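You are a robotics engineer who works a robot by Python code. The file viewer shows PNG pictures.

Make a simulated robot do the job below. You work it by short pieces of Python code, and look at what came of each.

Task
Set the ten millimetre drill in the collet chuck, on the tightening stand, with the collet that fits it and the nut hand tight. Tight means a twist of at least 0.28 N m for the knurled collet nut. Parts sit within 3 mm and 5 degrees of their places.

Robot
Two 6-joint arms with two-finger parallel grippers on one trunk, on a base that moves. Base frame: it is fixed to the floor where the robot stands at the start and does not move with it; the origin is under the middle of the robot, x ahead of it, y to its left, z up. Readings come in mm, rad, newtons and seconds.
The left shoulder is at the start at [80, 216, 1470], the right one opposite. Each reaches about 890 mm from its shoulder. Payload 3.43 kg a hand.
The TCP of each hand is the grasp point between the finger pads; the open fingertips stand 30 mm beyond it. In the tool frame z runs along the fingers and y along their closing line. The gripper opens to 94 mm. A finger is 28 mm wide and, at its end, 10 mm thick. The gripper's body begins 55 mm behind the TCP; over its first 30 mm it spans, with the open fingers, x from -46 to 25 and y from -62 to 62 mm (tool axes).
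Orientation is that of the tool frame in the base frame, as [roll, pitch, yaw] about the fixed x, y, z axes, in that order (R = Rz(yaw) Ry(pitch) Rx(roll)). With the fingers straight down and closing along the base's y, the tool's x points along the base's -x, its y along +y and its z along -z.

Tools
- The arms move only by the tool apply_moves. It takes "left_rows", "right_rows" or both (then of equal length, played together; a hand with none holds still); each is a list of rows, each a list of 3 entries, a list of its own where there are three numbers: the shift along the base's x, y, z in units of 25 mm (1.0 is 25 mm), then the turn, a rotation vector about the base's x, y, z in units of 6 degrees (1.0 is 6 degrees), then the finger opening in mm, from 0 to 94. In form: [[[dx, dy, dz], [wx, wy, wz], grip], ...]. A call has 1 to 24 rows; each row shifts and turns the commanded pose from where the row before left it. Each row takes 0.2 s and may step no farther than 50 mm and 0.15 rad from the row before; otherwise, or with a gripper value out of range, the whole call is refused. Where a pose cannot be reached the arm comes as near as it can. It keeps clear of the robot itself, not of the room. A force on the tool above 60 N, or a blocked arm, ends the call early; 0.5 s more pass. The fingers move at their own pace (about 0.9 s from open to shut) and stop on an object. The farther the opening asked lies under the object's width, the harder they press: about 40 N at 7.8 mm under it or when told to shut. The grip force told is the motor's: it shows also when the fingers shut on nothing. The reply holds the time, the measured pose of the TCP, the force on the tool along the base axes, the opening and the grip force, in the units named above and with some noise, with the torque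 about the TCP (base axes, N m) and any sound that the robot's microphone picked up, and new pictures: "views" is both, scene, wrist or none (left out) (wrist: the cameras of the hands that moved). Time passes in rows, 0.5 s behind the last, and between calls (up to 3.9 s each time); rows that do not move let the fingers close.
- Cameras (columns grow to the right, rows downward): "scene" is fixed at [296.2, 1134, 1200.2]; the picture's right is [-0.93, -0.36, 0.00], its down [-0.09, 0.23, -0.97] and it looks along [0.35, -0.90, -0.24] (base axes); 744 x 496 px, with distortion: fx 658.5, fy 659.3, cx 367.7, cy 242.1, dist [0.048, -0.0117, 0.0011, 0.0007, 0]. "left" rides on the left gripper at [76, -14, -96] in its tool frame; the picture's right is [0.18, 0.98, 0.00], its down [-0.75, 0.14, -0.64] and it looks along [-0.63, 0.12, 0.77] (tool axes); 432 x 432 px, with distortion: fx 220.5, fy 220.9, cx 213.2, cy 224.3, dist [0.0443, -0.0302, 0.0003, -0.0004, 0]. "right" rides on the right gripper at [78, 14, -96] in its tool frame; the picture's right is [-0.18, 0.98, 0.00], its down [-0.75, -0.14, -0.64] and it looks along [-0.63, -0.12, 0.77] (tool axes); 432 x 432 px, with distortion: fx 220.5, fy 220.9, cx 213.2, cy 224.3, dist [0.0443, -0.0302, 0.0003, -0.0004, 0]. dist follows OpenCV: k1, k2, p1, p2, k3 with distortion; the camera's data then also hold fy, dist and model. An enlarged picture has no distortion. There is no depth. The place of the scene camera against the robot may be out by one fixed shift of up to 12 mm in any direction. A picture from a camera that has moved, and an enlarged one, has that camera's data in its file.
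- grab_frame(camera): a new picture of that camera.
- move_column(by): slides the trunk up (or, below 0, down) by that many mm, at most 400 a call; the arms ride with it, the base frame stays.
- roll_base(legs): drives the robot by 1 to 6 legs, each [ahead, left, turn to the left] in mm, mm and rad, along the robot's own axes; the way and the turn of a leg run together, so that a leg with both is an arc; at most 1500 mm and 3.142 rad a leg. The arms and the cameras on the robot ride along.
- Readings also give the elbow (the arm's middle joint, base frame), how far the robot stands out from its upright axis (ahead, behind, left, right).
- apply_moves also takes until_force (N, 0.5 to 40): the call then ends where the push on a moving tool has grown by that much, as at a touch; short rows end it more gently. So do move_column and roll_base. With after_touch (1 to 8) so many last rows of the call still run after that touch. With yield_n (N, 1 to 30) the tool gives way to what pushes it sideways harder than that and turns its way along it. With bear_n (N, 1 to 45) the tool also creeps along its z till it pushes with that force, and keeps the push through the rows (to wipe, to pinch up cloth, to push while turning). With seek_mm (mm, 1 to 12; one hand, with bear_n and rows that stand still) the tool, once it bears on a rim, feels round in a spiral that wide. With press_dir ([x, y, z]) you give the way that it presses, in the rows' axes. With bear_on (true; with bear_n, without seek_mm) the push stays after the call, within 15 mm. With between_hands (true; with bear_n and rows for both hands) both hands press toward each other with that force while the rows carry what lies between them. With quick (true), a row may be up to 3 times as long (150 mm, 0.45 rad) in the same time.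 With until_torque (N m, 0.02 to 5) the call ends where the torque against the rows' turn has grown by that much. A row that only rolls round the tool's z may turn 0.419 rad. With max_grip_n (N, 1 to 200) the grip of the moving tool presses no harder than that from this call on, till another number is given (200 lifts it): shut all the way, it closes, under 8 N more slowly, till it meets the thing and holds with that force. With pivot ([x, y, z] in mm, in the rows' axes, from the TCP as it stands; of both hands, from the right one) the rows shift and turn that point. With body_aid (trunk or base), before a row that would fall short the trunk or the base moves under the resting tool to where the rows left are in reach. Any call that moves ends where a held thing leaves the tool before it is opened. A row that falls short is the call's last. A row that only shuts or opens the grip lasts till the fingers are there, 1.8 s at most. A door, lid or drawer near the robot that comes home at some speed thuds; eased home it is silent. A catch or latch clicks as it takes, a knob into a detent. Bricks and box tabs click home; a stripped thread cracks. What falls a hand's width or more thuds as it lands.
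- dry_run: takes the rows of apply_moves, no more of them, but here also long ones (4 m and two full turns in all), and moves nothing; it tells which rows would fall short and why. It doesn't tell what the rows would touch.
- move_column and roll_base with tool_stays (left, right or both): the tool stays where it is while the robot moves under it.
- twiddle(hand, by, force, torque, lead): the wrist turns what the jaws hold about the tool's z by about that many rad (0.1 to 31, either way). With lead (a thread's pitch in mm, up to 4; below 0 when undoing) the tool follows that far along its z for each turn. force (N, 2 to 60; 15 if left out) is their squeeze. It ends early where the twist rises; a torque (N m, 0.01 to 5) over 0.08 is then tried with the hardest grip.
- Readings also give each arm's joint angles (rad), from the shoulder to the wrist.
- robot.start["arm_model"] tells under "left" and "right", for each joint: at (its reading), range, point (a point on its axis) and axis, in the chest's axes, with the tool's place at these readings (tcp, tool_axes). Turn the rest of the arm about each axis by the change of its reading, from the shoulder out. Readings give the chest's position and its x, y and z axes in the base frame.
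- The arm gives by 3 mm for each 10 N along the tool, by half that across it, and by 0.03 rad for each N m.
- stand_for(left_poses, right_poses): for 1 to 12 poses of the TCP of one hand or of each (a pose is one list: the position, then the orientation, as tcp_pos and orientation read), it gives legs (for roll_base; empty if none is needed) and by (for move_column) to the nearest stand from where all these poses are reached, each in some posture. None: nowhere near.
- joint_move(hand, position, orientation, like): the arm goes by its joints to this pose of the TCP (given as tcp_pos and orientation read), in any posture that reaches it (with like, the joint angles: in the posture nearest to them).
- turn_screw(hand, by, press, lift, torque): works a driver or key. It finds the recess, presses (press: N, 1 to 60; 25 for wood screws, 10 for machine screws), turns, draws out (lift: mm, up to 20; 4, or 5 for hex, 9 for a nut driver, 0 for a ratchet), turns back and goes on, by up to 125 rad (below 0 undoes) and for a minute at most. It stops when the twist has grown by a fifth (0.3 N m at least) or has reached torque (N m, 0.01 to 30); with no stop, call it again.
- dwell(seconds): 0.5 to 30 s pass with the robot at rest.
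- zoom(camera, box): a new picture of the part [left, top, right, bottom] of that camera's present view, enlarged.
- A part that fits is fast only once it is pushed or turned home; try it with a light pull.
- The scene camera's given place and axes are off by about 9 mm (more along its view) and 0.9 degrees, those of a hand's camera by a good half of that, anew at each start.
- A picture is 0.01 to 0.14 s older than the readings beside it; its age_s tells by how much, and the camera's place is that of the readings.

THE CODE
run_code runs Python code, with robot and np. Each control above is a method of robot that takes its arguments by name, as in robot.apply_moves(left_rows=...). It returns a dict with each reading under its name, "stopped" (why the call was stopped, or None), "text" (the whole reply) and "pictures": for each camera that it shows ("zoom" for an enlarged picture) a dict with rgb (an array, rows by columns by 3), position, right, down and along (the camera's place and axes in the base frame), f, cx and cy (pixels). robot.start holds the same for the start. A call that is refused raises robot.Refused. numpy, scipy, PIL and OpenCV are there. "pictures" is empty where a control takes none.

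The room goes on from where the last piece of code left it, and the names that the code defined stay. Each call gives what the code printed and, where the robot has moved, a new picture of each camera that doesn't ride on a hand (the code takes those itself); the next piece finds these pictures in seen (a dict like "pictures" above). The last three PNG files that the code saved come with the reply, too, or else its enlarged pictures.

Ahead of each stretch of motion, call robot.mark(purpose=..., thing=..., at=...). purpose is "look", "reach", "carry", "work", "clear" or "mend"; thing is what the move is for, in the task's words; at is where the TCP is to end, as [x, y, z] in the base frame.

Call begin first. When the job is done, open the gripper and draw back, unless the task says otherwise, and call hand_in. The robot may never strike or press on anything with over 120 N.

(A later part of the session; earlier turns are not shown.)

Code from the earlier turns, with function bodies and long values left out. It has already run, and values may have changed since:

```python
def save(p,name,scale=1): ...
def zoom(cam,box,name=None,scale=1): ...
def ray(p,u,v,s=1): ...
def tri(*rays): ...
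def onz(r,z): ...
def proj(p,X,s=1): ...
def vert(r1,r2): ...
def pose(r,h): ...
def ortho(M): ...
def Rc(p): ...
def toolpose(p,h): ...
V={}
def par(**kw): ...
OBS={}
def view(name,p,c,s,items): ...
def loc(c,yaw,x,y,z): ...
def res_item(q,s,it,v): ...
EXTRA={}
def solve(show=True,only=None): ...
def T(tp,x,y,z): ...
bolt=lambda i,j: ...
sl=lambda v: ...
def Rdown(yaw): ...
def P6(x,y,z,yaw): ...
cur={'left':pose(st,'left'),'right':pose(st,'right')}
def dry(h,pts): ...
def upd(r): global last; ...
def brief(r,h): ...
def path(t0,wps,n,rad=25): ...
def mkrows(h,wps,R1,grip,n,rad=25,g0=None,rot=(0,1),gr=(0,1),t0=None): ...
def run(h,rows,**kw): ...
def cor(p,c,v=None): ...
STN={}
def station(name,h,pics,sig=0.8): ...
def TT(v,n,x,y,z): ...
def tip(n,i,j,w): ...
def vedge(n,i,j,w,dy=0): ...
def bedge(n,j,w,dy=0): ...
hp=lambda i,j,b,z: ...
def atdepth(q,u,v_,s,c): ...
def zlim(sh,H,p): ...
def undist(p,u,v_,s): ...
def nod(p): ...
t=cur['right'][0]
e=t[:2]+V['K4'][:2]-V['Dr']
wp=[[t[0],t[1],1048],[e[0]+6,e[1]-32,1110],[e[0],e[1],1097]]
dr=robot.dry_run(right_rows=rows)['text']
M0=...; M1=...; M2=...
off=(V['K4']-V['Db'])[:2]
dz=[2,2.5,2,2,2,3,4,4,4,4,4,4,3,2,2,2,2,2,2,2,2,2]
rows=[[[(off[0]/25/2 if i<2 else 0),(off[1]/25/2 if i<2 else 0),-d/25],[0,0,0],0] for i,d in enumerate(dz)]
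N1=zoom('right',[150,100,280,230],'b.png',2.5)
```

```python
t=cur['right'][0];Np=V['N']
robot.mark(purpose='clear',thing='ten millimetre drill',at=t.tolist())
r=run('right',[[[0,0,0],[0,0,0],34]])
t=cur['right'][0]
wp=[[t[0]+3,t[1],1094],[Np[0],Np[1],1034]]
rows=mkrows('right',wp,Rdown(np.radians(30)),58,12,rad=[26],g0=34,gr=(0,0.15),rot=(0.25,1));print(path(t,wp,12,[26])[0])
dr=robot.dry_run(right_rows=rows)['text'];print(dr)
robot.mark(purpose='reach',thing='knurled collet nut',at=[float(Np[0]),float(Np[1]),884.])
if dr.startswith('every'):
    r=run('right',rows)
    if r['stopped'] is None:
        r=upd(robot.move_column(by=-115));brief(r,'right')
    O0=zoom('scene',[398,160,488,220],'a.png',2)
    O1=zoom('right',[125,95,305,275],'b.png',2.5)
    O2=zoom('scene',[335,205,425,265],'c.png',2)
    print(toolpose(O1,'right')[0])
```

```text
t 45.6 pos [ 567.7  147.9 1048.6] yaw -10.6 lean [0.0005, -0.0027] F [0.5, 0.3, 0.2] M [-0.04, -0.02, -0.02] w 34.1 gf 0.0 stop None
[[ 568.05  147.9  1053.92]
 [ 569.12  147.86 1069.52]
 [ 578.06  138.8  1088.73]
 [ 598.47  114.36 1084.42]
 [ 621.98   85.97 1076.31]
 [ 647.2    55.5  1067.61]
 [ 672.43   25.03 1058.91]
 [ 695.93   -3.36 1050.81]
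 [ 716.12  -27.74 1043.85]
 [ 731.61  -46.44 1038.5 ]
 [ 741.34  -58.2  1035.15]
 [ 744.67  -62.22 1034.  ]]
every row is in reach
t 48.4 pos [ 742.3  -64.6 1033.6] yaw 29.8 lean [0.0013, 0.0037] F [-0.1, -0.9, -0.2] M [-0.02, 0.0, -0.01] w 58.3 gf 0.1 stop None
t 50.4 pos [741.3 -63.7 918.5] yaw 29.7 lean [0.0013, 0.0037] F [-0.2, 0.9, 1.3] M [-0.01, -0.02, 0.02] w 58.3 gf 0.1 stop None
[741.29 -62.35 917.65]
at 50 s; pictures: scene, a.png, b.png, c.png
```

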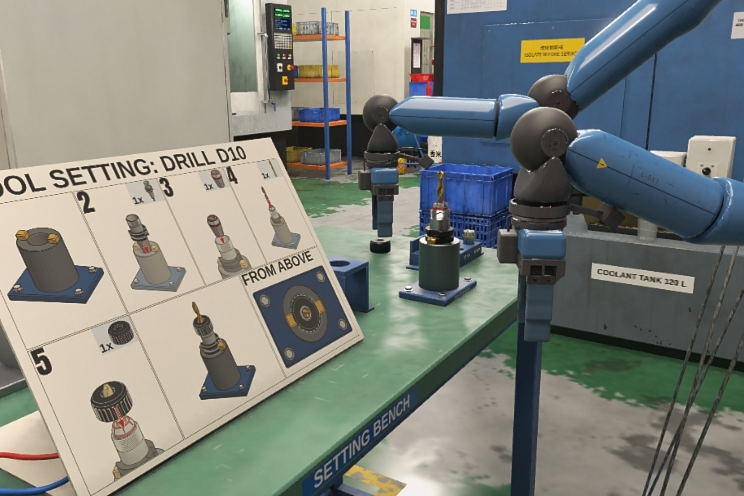

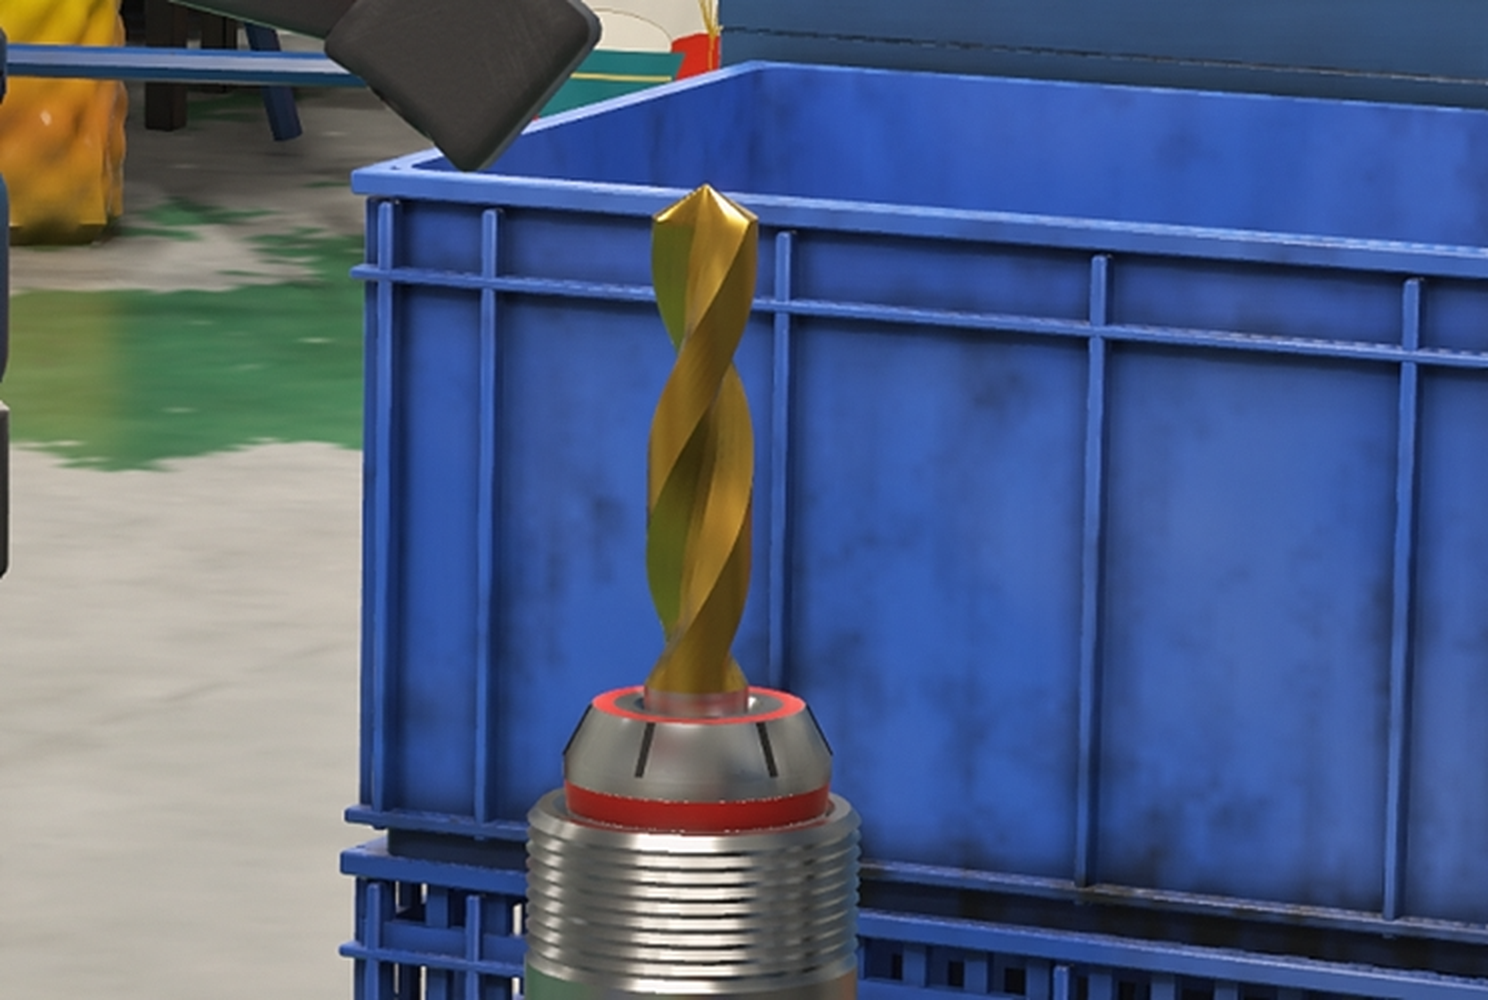

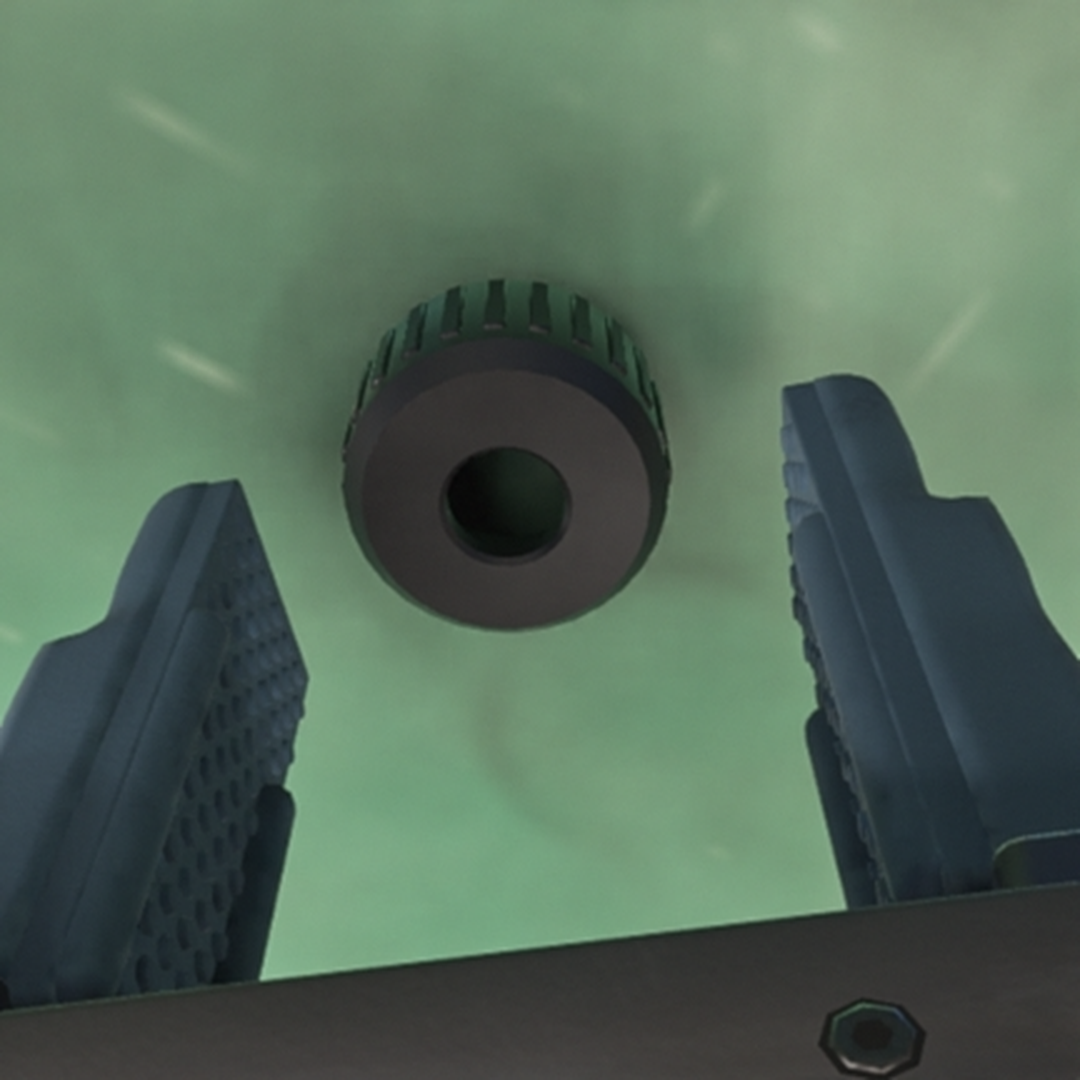

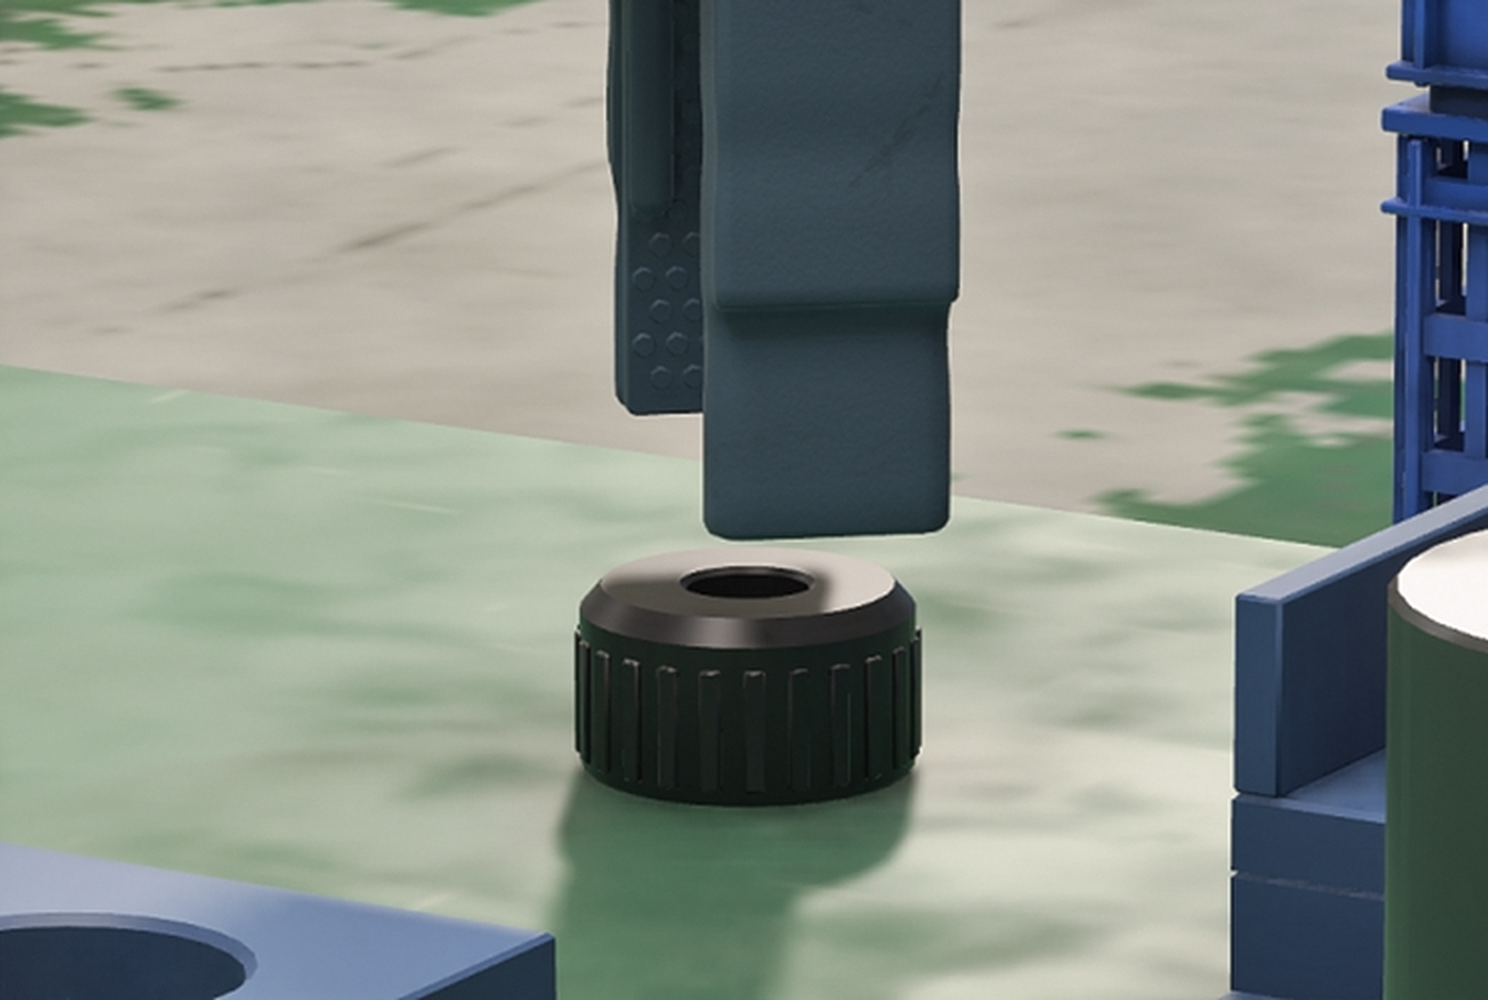

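```python
station('R6','right',[O1],1.2)
nt=lambda v:np.r_[v['N'],v['z0']+v['Nh']]
view('O1',O1,'right',2.5,[('pt',tip('R6',1,-1,58.3),(237,478),.25),('pt',tip('R6',1,1,58.3),(782,386),.25),('pt',tip('R6',-1,-1,58.3),(310,682),.3),
  ('cir',lambda v:(nt(v),v['Nri']),[(440,505),(573,505),(507,446),(507,565)],.2),('cir',lambda v:(nt(v),v['Nrt']),[(363,505),(651,505),(507,369),(507,630)],.2)])
view('O2',O2,'scene',2,[('line',bedge('R6',1,58.3,9),[(735,540),(930,532)],.4),('line',bedge('R6',-1,58.3),[(640,415),(695,413)],.3),('line',vedge('R6',-1,1,58.3),[(703,500)],.3),('line',vedge('R6',1,1,58.3,8),[(950,500)],.3),('line',vedge('R6',-1,-1,58.3,8),[(615,385)],.3),
  ('cir',lambda v:(nt(v),v['Nri']),[(680,582),(816,582),(748,598),(748,565)],.2),('cyl',lambda v:(v['N'],v['NR']),[(574,640),(575,745),(921,640),(922,745)],.2)])
solve(show=False,only=['N','Nh','z0','R6','right_t','right_r'])
for n in('O1','O2'):
    p,c,s,items=OBS[n];print([np.round(res_item(cor(p,c),s,it,V)*it[3],2) for it in items])
off=nt(V)-TT(V,'R6',0,0,30);print(off)
print('drill tip',atdepth(cor(O0,'scene'),706,184,2,V['S']))
if np.abs(off[:2]).max()<6:
    tgt=cur['right'][0]+[off[0],off[1],off[2]-20]
    rows=mkrows('right',[tgt],None,54,5,g0=58)+[[[0,0,0],[0,0,0],0]]
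    dr=robot.dry_run(right_rows=rows)['text'];print(dr)
    robot.mark(purpose='reach',thing='knurled collet nut',at=tgt.tolist())
    if dr.startswith('every'):
        r=run('right',rows,views='wrist',max_grip_n=25)
        P1=zoom('right',[135,115,295,275],'b.png',2.5)
        P2=zoom('scene',[335,205,425,265],'c.png',2)
        print(toolpose(P1,'right')[0])
```

```text
right_t [1.06, 7.1, -5.27] +- [0.238, 0.295, 0.419]
right_r [0.0059, -0.0031, -0.0061] +- [0.001, 0.001, 0.001]
z0 850.17 +- [0.581]
N [745.14, -63.36] +- [0.596, 0.954]
Nh 23.12 +- [0.197]
R6 [-0.61, 0.07, 0.97] +- [0.587, 0.951, 0.502]
[array([0.02, 0.06]), array([ 0.11, -0.02]), array([-0.15, -0.16]), array([ 0.04, -0.01,  0.1 , -0.1 ]), array([-0.16, -0.1 , -0.01,  0.08])]
[array([0.34, 0.45]), array([-0.27, -0.26]), array([-0.04]), array([0.29]), array([-0.01]), array([-0.07,  0.03, -0.07,  0.06]), array([ 0.02,  0.  , -0.06,  0.06])]
[  4.3   -1.23 -15.32]
drill tip [ 565.67  146.97 1048.96]
every row is in reach
t 53.0 pos [746.  -66.2 881.5] yaw 29.7 lean [-0.0004, 0.0027] F [0.6, -0.7, 0.1] M [-0.02, 0.03, 0.0] w 41.1 gf 23.7 stop None
[747.4  -64.39 883.26]
at 53 s; pictures: scene, b.png, c.png
```

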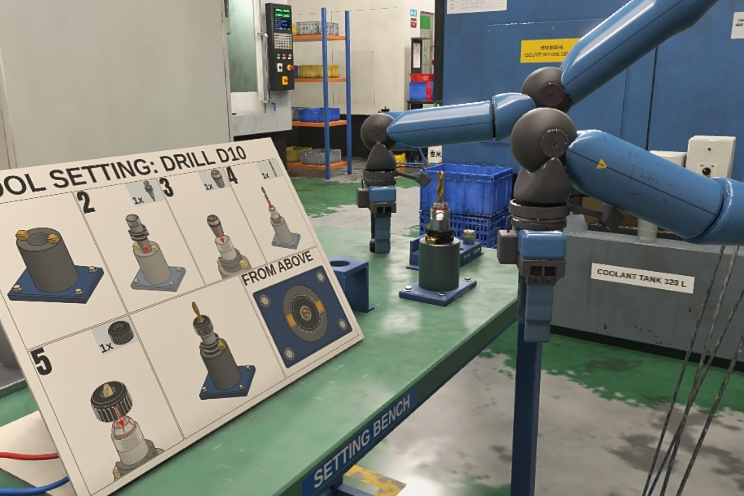

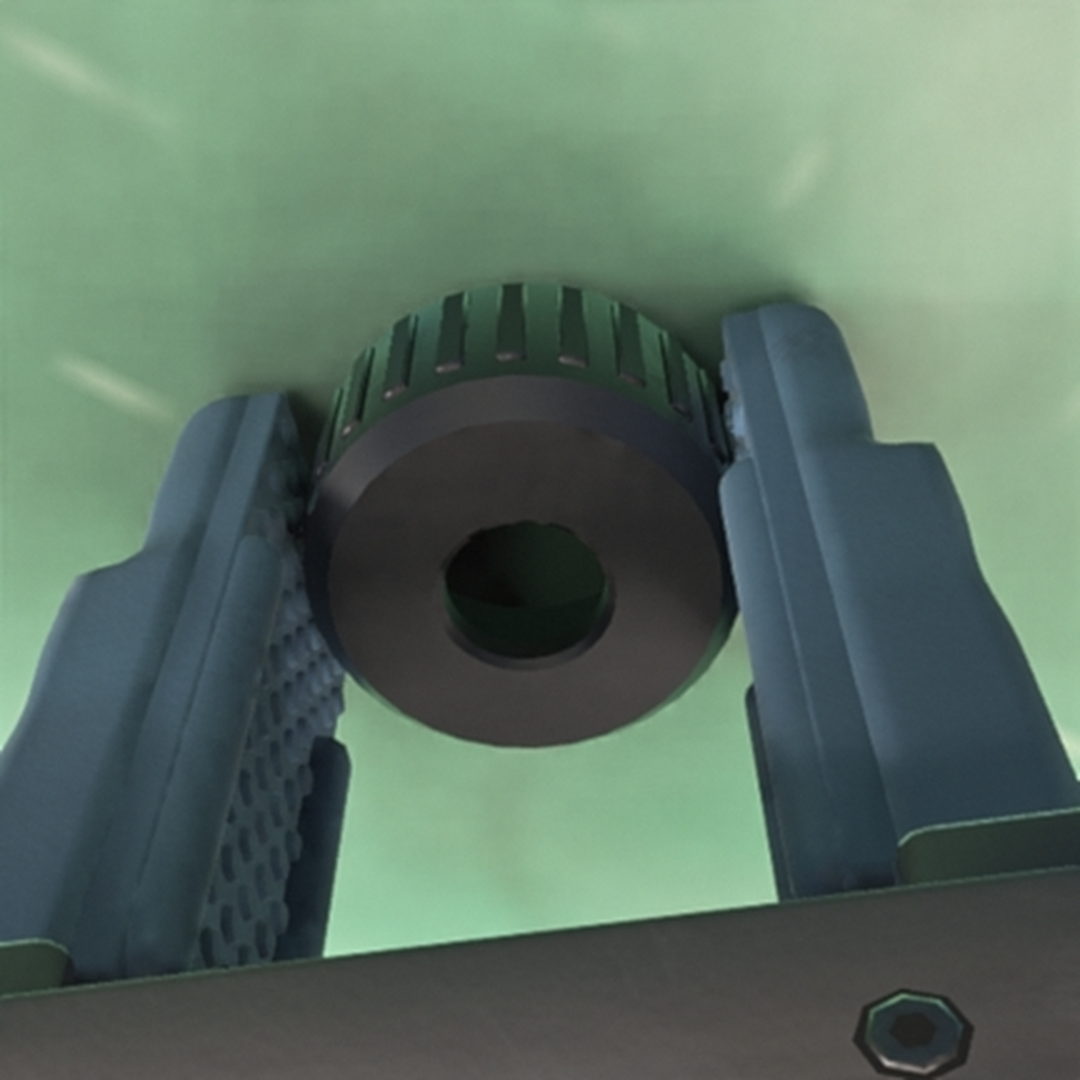

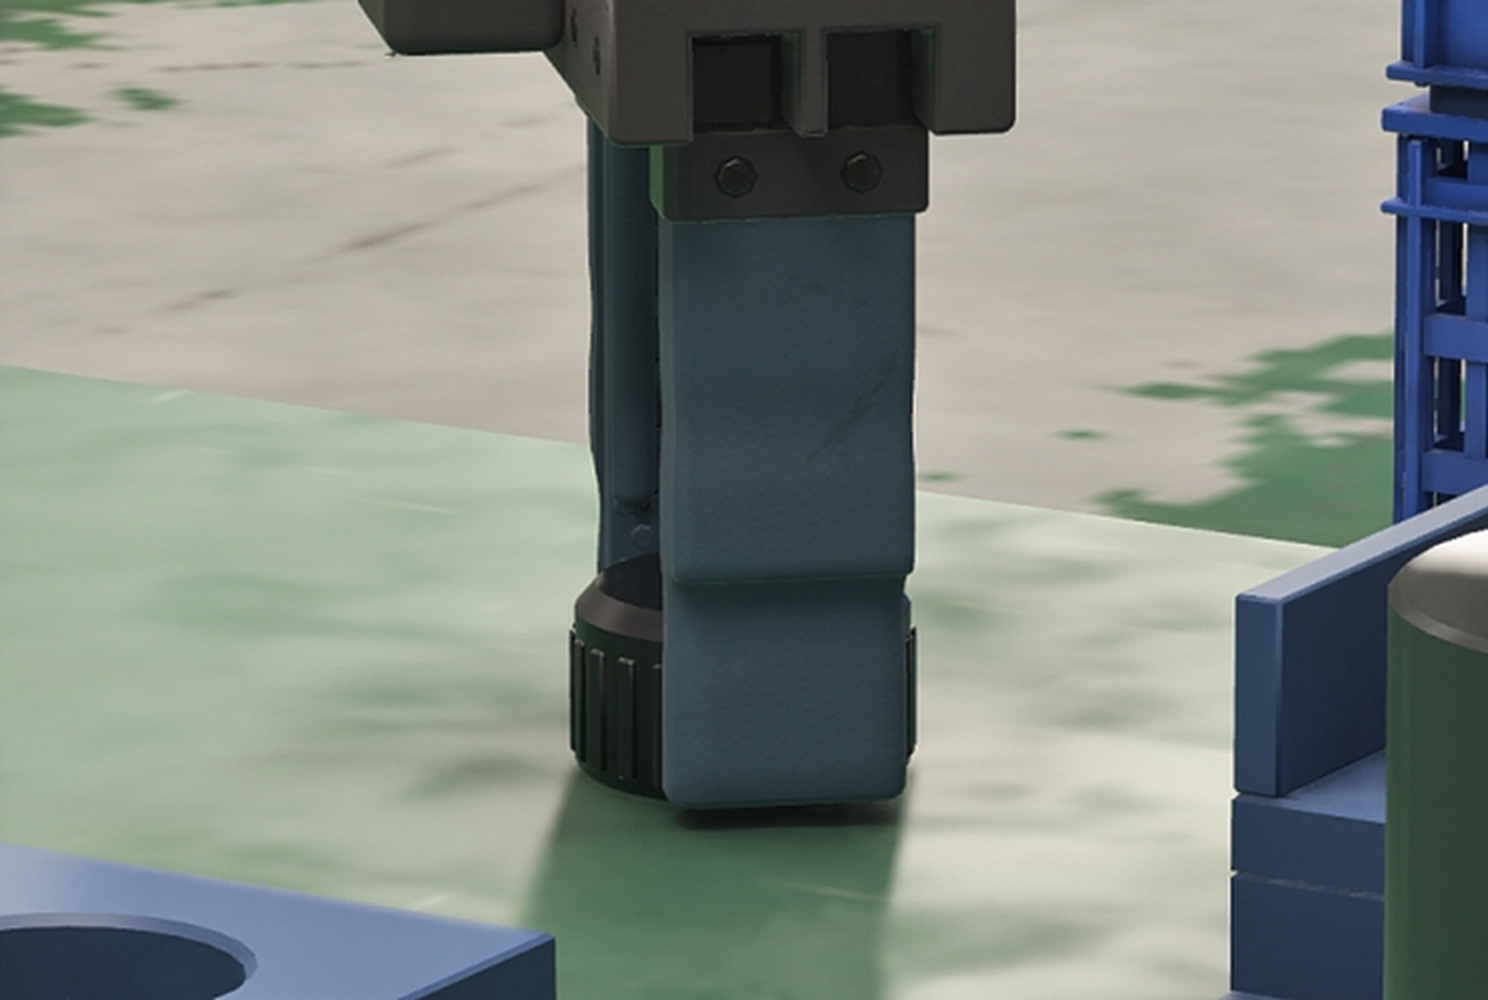

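```python
S=V['S']
robot.mark(purpose='carry',thing='knurled collet nut',at=[float(S[0]),float(S[1]),1020.])
r=upd(robot.move_column(by=115));brief(r,'right')
t=cur['right'][0]
wp=[[S[0]+45,S[1]-52,1108],[S[0]+0.5,S[1],1089]]
rows=mkrows('right',wp,Rdown(np.radians(100)),0,14,rad=[50]);print(path(t,wp,14,[50])[0])
dr=robot.dry_run(right_rows=rows)['text'];print(dr)
if dr.startswith('every') and r['stopped'] is None:
    r=run('right',rows,views='wrist')
    Q1=zoom('right',[110,55,320,265],'b.png',2.5)
    Q2=zoom('scene',[392,140,497,210],'c.png',2)
    print(toolpose(Q1,'right')[0]);print(r['text'])
```

```text
t 54.9 pos [746.6 -65.  996.6] yaw 29.7 lean [-0.0004, 0.0027] F [-0.3, -0.5, -0.1] M [-0.02, 0.01, 0.01] w 41.1 gf 24.2 stop None
[[ 744.42  -62.44  998.39]
 [ 737.99  -54.87 1003.66]
 [ 727.62  -42.68 1012.14]
 [ 713.85  -26.49 1023.42]
 [ 697.36   -7.09 1036.93]
 [ 678.97   14.52 1051.99]
 [ 659.61   37.29 1067.84]
 [ 640.26   60.05 1083.69]
 [ 620.97   82.7  1095.6 ]
 [ 602.49  104.37 1099.44]
 [ 586.94  122.57 1097.33]
 [ 575.51  135.93 1093.03]
 [ 568.46  144.16 1090.02]
 [ 566.08  146.95 1089.  ]]
every row is in reach
t 58.1 pos [ 566.3  146.9 1090.2] yaw 100.1 lean [0.0014, 0.0013] F [-0.2, -0.5, -1.5] M [0.02, -0.01, 0.0] w 41.1 gf 23.9 stop None
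[ 564.75  147.55 1088.05]
time: 58.1
left_tcp_pos: [388.2, 354.8, 1030.8]
left_orientation: [3.14, 0.002, -2.849]
left_wrist_force: [0.6, 0.0, 0.5]
left_moment: [-0.01, 0.02, 0.0]
left_grip_width: 51.7
left_finger_force: 0.1
left_joint angles: [0.255, -0.019, 0.0, 2.007, -0.003, -1.986, -0.164]
left_elbow: [113.2, 219.4, 1140.1]
right_tcp_pos: [566.3, 146.9, 1090.2]
right_orientation: [-3.14, 0.001, -1.395]
right_wrist_force: [-0.2, -0.5, -1.5]
right_moment: [0.02, -0.01, 0.0]
right_grip_width: 41.1
right_finger_force: 23.9
right_joint angles: [-0.545, 0.56, 0.0, 1.374, 0.0, -1.93, -1.0]
right_elbow: [338.8, -64.2, 1217.2]
right joints allow a turn about the tool's z of: [4.014, -1.92]
trunk travel left (down, up): [-836.0, 4.0]
robot x, y, heading: [50.3, -20.7, 0.203]
stands out: [590.0, 392.0, 351.0, 330.0]
chest position: [51.4, -20.3, 1504.0]
chest axes: [[0.9797, 0.2003, -0.0003], [-0.2003, 0.9797, 0.0], [0.0002, 0.0001, 1.0]]
at 58 s; pictures: scene, b.png, c.png
```

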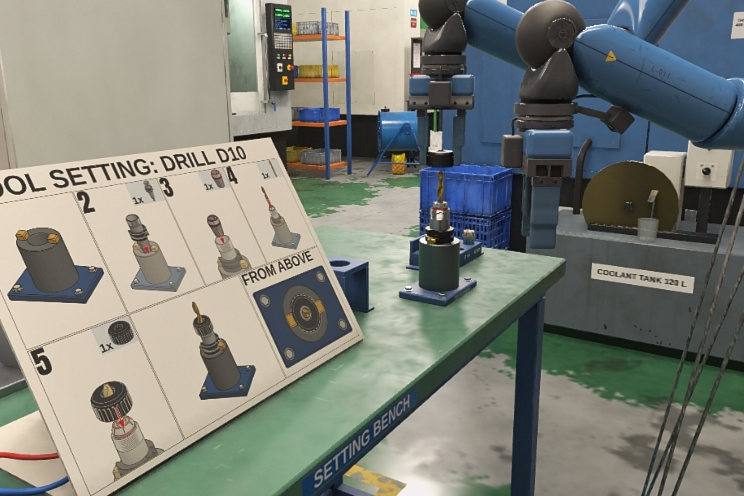

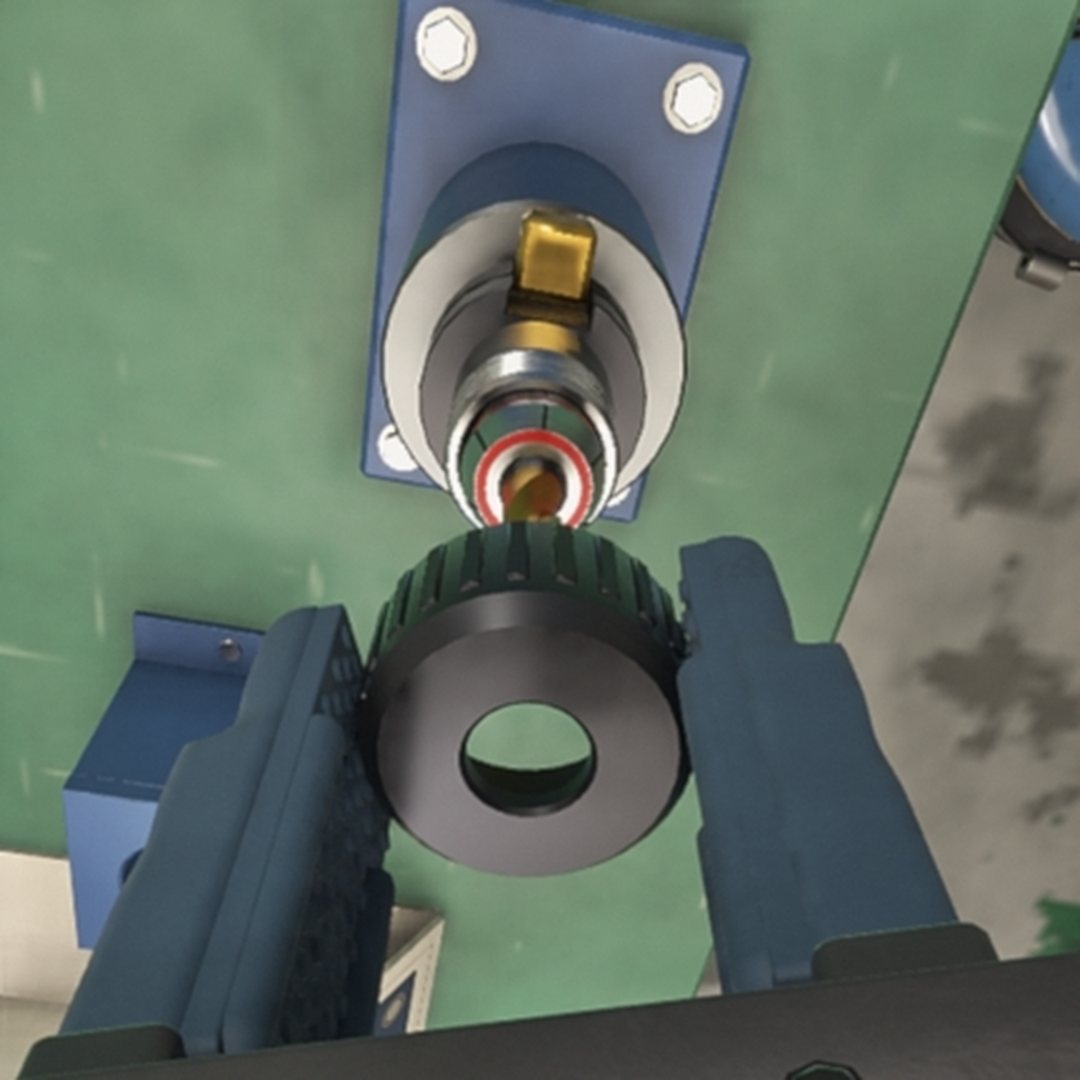

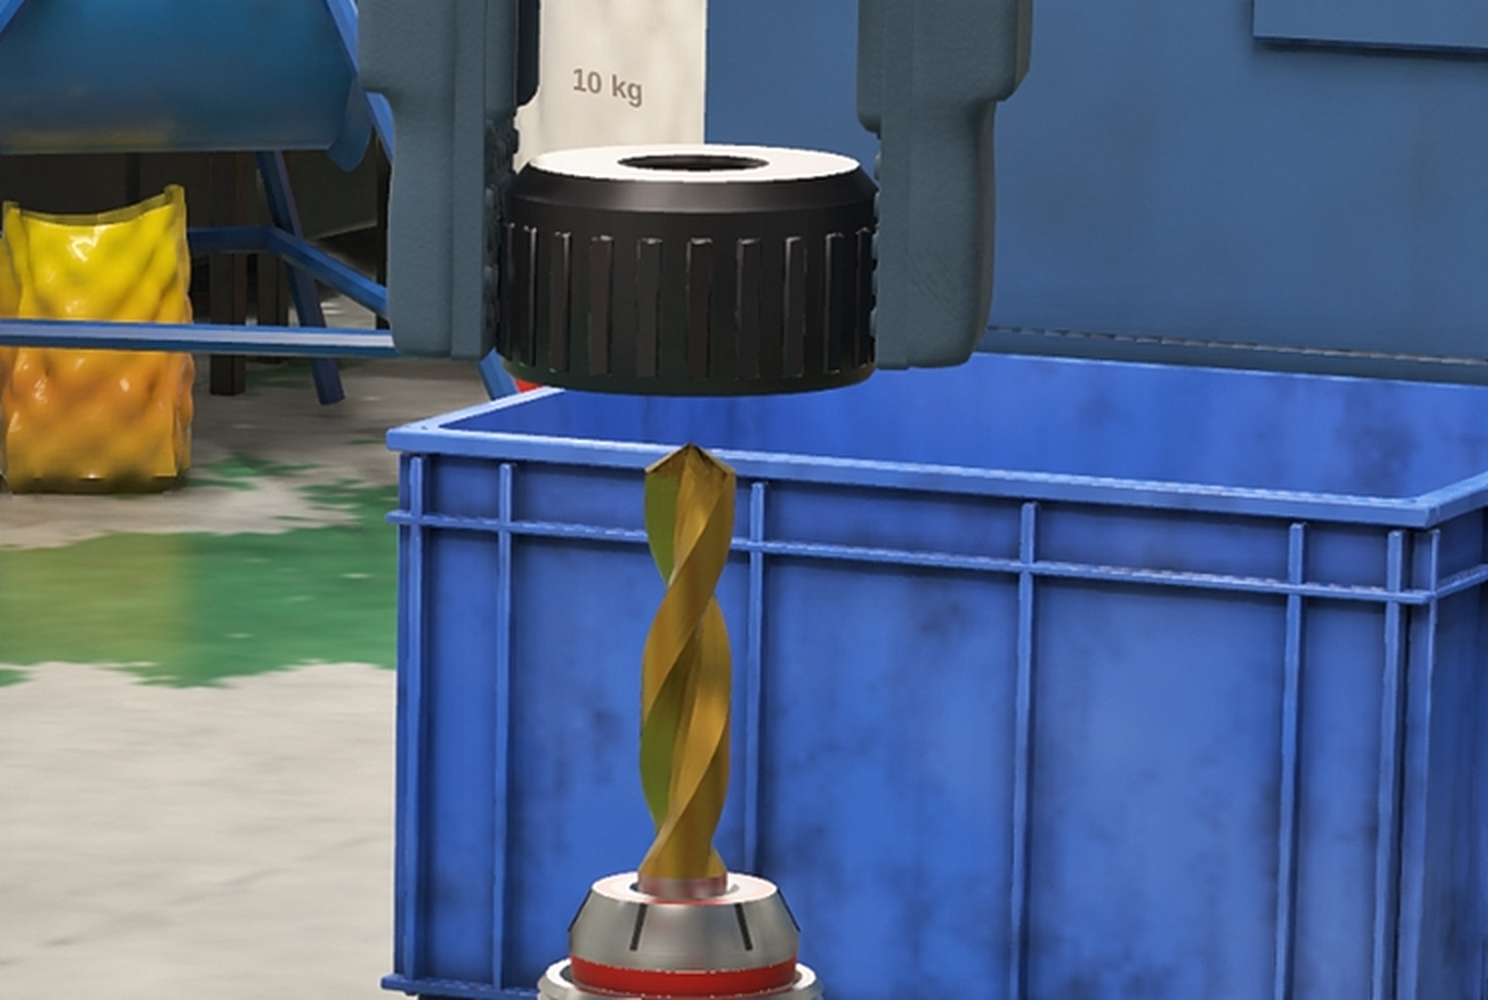

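```python
station('R7','right',[Q1],1.2)
par(N7=([565.5,147,1079],5),K7=([565.5,147,999.2],1))
view('Q1',Q1,'right',2.5,[('pt',tip('R7',1,-1,41.1),(342,603),.3),('pt',tip('R7',1,1,41.1),(679,547),.3),('pt',bolt(1,-1),(443,45),.5),('pt',bolt(-1,-1),(695,101),.5),
  ('cir',lambda v:(v['N7'],v['Nri']),[(460,758),(597,758),(528,701),(528,817)],.2),('cir',lambda v:(v['N7'],v['Nrt']),[(378,755),(679,755),(528,626),(528,877)],.2),
  ('cir',lambda v:(v['K7'],v['Kr']),[(474,492),(593,492),(534,429)],.2),('pt',hp(1,-1,'hb','f'),(133,614),.6)])
view('Q2',Q2,'scene',2,[('cir',lambda v:(v['N7'],v['Nri']),[(617,162),(769,163),(693,171),(693,154)],.2),('cir',lambda v:(v['N7'],v['Nrt']),[(527,162),(860,164),(693,182),(693,144)],.2),('cir',lambda v:(v['K7'],v['Kr']),[(591,887),(779,889),(685,906)],.2)])
EXTRA['k7']=lambda v:(v['K7'][:2]-v['S'])/0.2
solve(show=False,only=['N7','K7','S','R7'])
for n in('Q1','Q2'):
    p,c,s,items=OBS[n];print([np.round(res_item(cor(p,c),s,it,V)*it[3],2) for it in items])
off=V['S']-V['N7'][:2];print(off,'nut in tool',STN['R7'][1].T@(V['N7']-TT(V,'R7',0,0,0)))
drop=V['N7'][2]-V['Nh']-(V['Tz']+6);print(drop)
if np.abs(off).max()<3:
    t=cur['right'][0]
    rows=mkrows('right',[t+[off[0],off[1],-15],t+[off[0],off[1],-drop]],None,0,8,rad=[6])
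    robot.mark(purpose='carry',thing='knurled collet nut',at=[565.6,147.,1020.])
    r=run('right',rows,views='wrist',until_force=5)
    U1=zoom('right',[120,65,310,255],'b.png',2.5)
    U2=zoom('scene',[395,165,495,232],'c.png',2)
    print(toolpose(U1,'right')[0])
```

```text
S [565.56, 146.9] +- [0.32, 0.355]
R7 [0.78, 0.57, 0.94] +- [0.344, 0.467, 0.656]
N7 [565.47, 148.64, 1079.65] +- [0.341, 0.49, 0.46]
K7 [565.39, 146.98, 998.97] +- [0.332, 0.379, 0.441]
[array([0.29, 0.03]), array([-0.02, -0.08]), array([1.09, 0.29]), array([0.21, 0.22]), array([-0.12, -0.06,  0.13,  0.01]), array([-0.12, -0.09, -0.07,  0.01]), array([ 0.07,  0.15, -0.08]), array([-0.32,  0.02])]
[array([ 0.  , -0.07, -0.03,  0.03]), array([-0.  , -0.  ,  0.05,  0.05]), array([0.13, 0.25, 0.07])]
[ 0.09 -1.74] nut in tool [-0.49 -0.    9.35]
61.483133701412385
t 61.2 pos [ 565.5  146.4 1029. ] yaw 100.1 lean [0.0014, 0.0013] F [0.3, -0.6, -1.2] M [-0.02, 0.01, 0.01] w 41.1 gf 23.6 stop None
[ 564.4   146.67 1026.99]
at 61 s; pictures: scene, b.png, c.png
```

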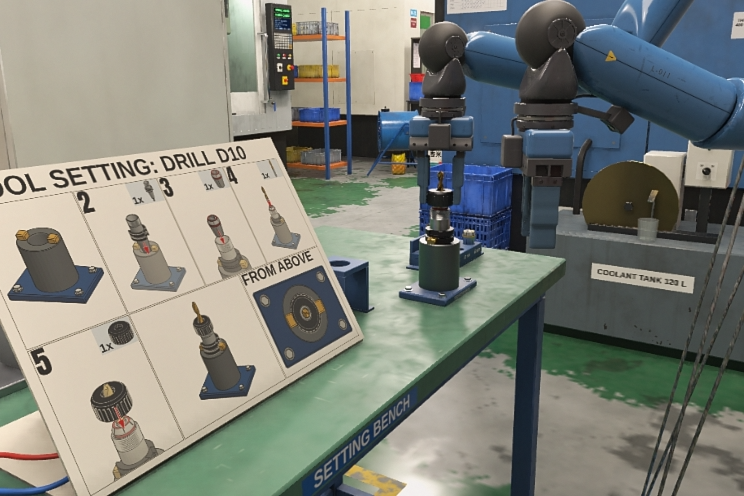

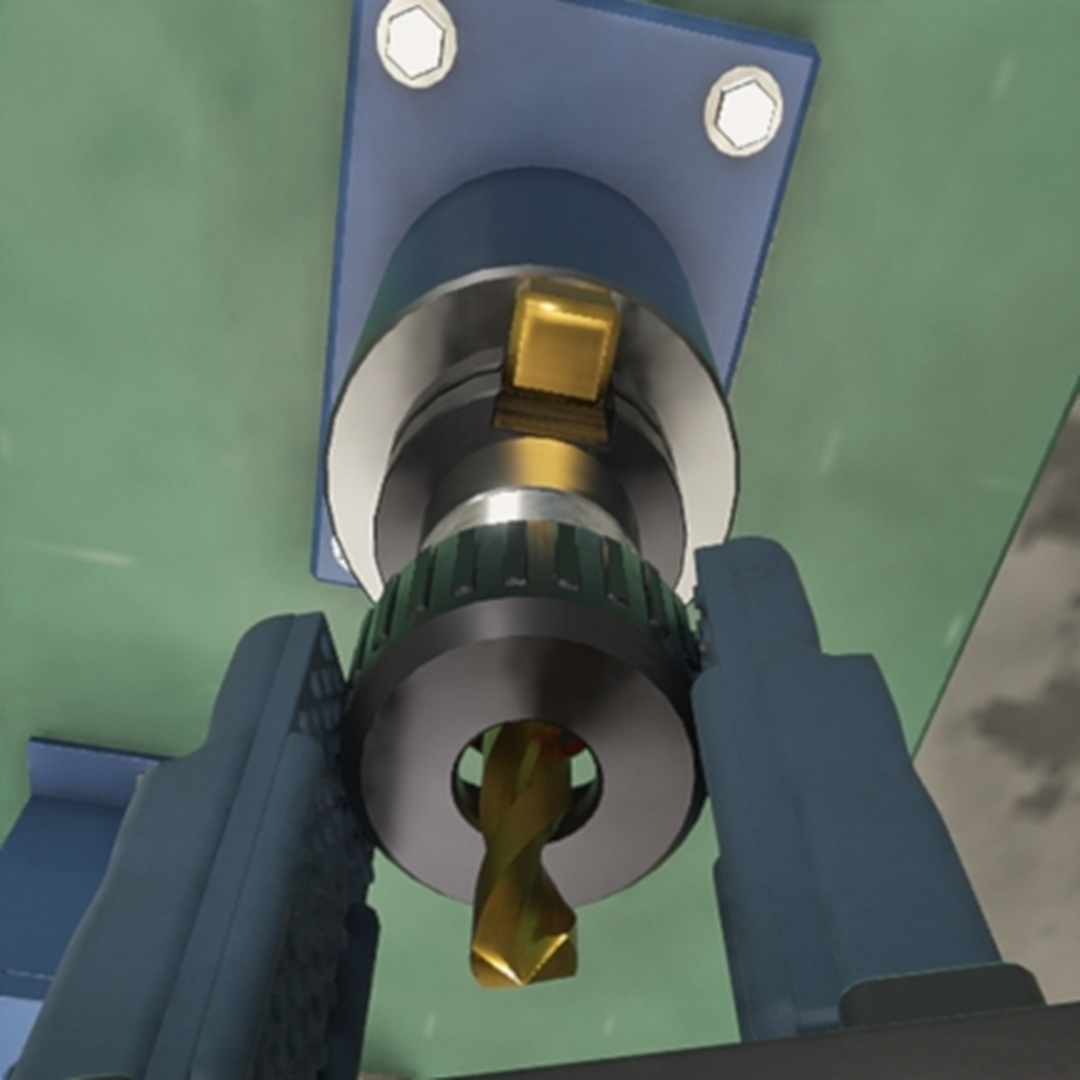

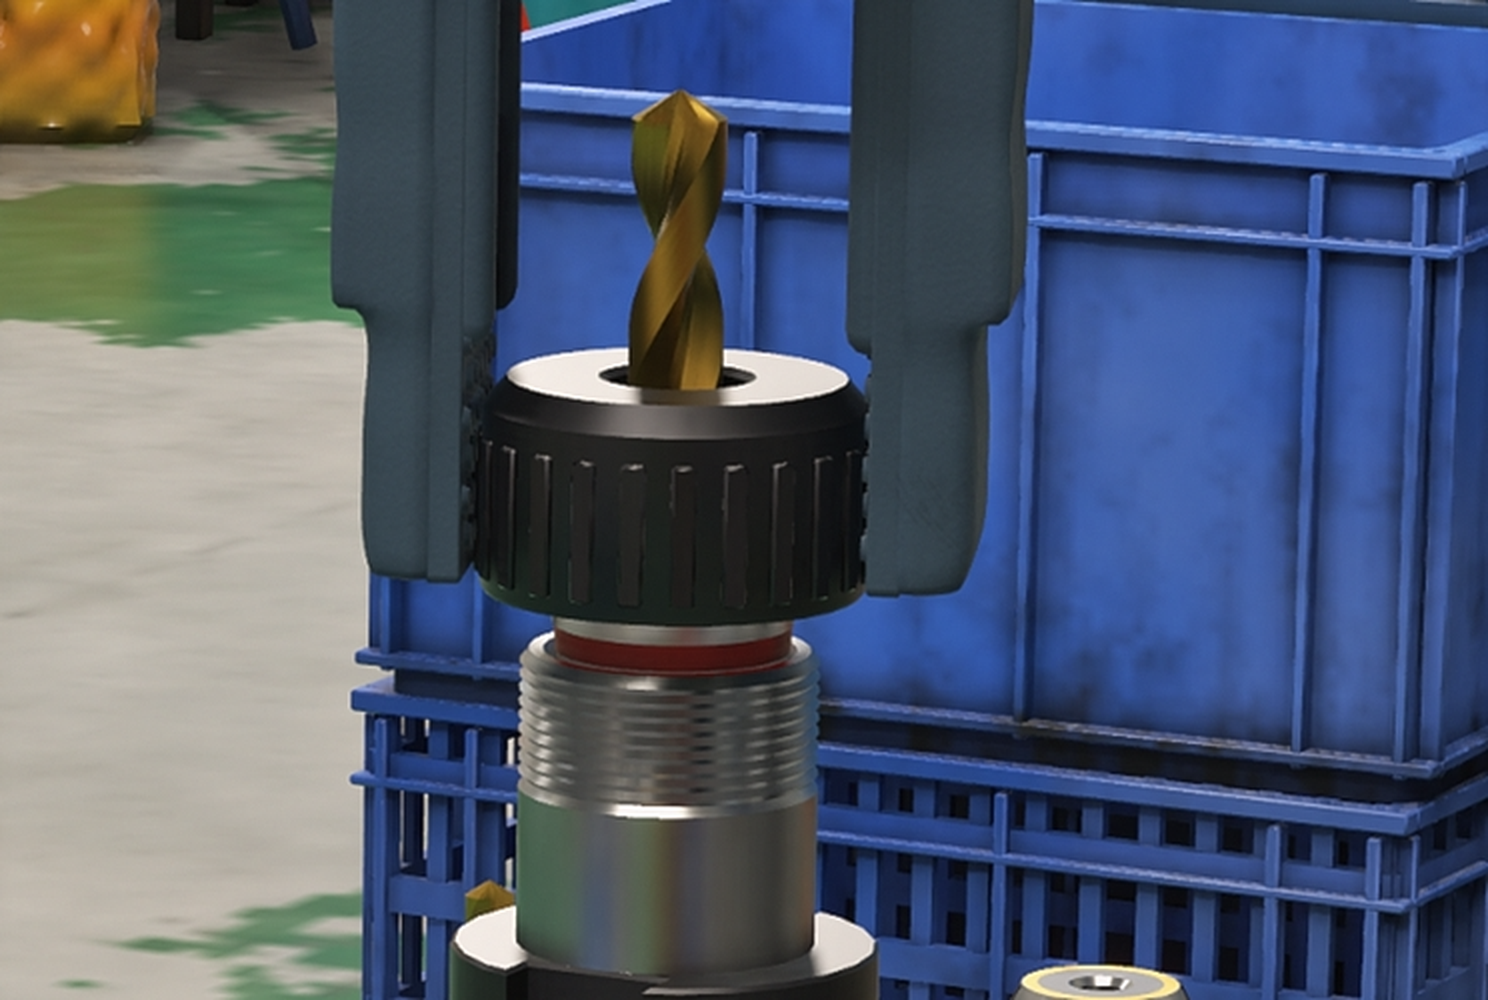

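```python
station('R8','right',[U1],1.2)
par(N8=([565.5,147,1018],5),tipD=([565.6,147,1049],2))
view('U1',U1,'right',2.5,[('pt',bolt(1,-1),(413,42),.8),('pt',bolt(-1,-1),(746,114),.8),
  ('cir',lambda v:(v['N8'],v['Nri']),[(452,783),(603,783),(528,720),(575,830)],.2),('cir',lambda v:(v['N8'],v['Nrt']),[(361,780),(694,780),(528,637),(590,904),(465,903)],.2),
  ('cir',lambda v:(np.r_[v['S'],v['Tz']-v['Cz']+v['Ft']],v['CR']),[(533,437),(460,462),(605,464)],.3),('pt',lambda v:v['tipD'],(523,987),.25)])
view('U2',U2,'scene',2,[('cir',lambda v:(v['N8'],v['Nri']),[(598,375),(756,377),(677,389)],.2),('cir',lambda v:(v['N8'],v['Nrt']),[(505,374),(849,379),(677,405)],.2),('pt',lambda v:v['tipD'],(681,89),.2)])
solve(show=False,only=['N8','tipD','S','R8'])
for n in('U1','U2'):
    p,c,s,items=OBS[n];print([np.round(res_item(cor(p,c),s,it,V)*it[3],2) for it in items])
off=V['S']-V['N8'][:2];print(off,'nut in tool',STN['R8'][1].T@(V['N8']-TT(V,'R8',0,0,0)),V['N8'][2]-V['Nh']-V['Tz'])
if np.abs(off).max()<1.5:
    off=off+0.5*(V['N8']-TT(V,'R8',0,0,9))[:2]
    dz=[1.5,2,1.5,1.2,1.2,1.2,1.2,1.2,1.2,1.2,1.2,1.2,1.2]
    rows=[[[(off[0]/25/2 if i<2 else 0),(off[1]/25/2 if i<2 else 0),-d/25],[0,0,0],0] for i,d in enumerate(dz)]
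    robot.mark(purpose='carry',thing='knurled collet nut',at=[565.6,147.,1020.])
    r=run('right',rows,views='wrist',until_force=5)
    W1=zoom('right',[120,65,310,255],'b.png',2.5)
    W2=zoom('scene',[395,165,495,232],'c.png',2)
    print(toolpose(W1,'right')[0])
```

```text
S [565.49, 146.91] +- [0.307, 0.334]
R8 [1.12, -0.41, 0.68] +- [0.337, 0.45, 0.646]
N8 [565.44, 146.85, 1018.37] +- [0.326, 0.452, 0.421]
tipD [565.44, 147.73, 1048.91] +- [0.361, 0.6, 0.447]
[array([ 0.18, -0.08]), array([-0.32, -0.22]), array([-0.12, -0.03,  0.05, -0.27]), array([-0.07, -0.  , -0.13,  0.09,  0.02]), array([ 0.03, -0.09,  0.15]), array([ 0.14, -0.06])]
[array([ 0.03,  0.03, -0.02]), array([ 0.02, -0.02, -0.02]), array([-0.09, -0.03])]
[0.05 0.06] nut in tool [-0.56 -0.    9.3 ] 6.250324345869899
t 63.3 pos [ 566.   145.5 1021.1] yaw 99.9 lean [0.0001, 0.002] F [0.1, -1.8, 0.3] M [-0.04, 0.11, -0.01] w 41.1 gf 23.7 stop stopped in row 8 (right hand): the force on the tool changed by as much as was asked; the commanded pose now lies on the row's line, as far along as the tool got
[ 566.25  146.46 1019.4 ]
at 63 s; pictures: scene, b.png, c.png
```

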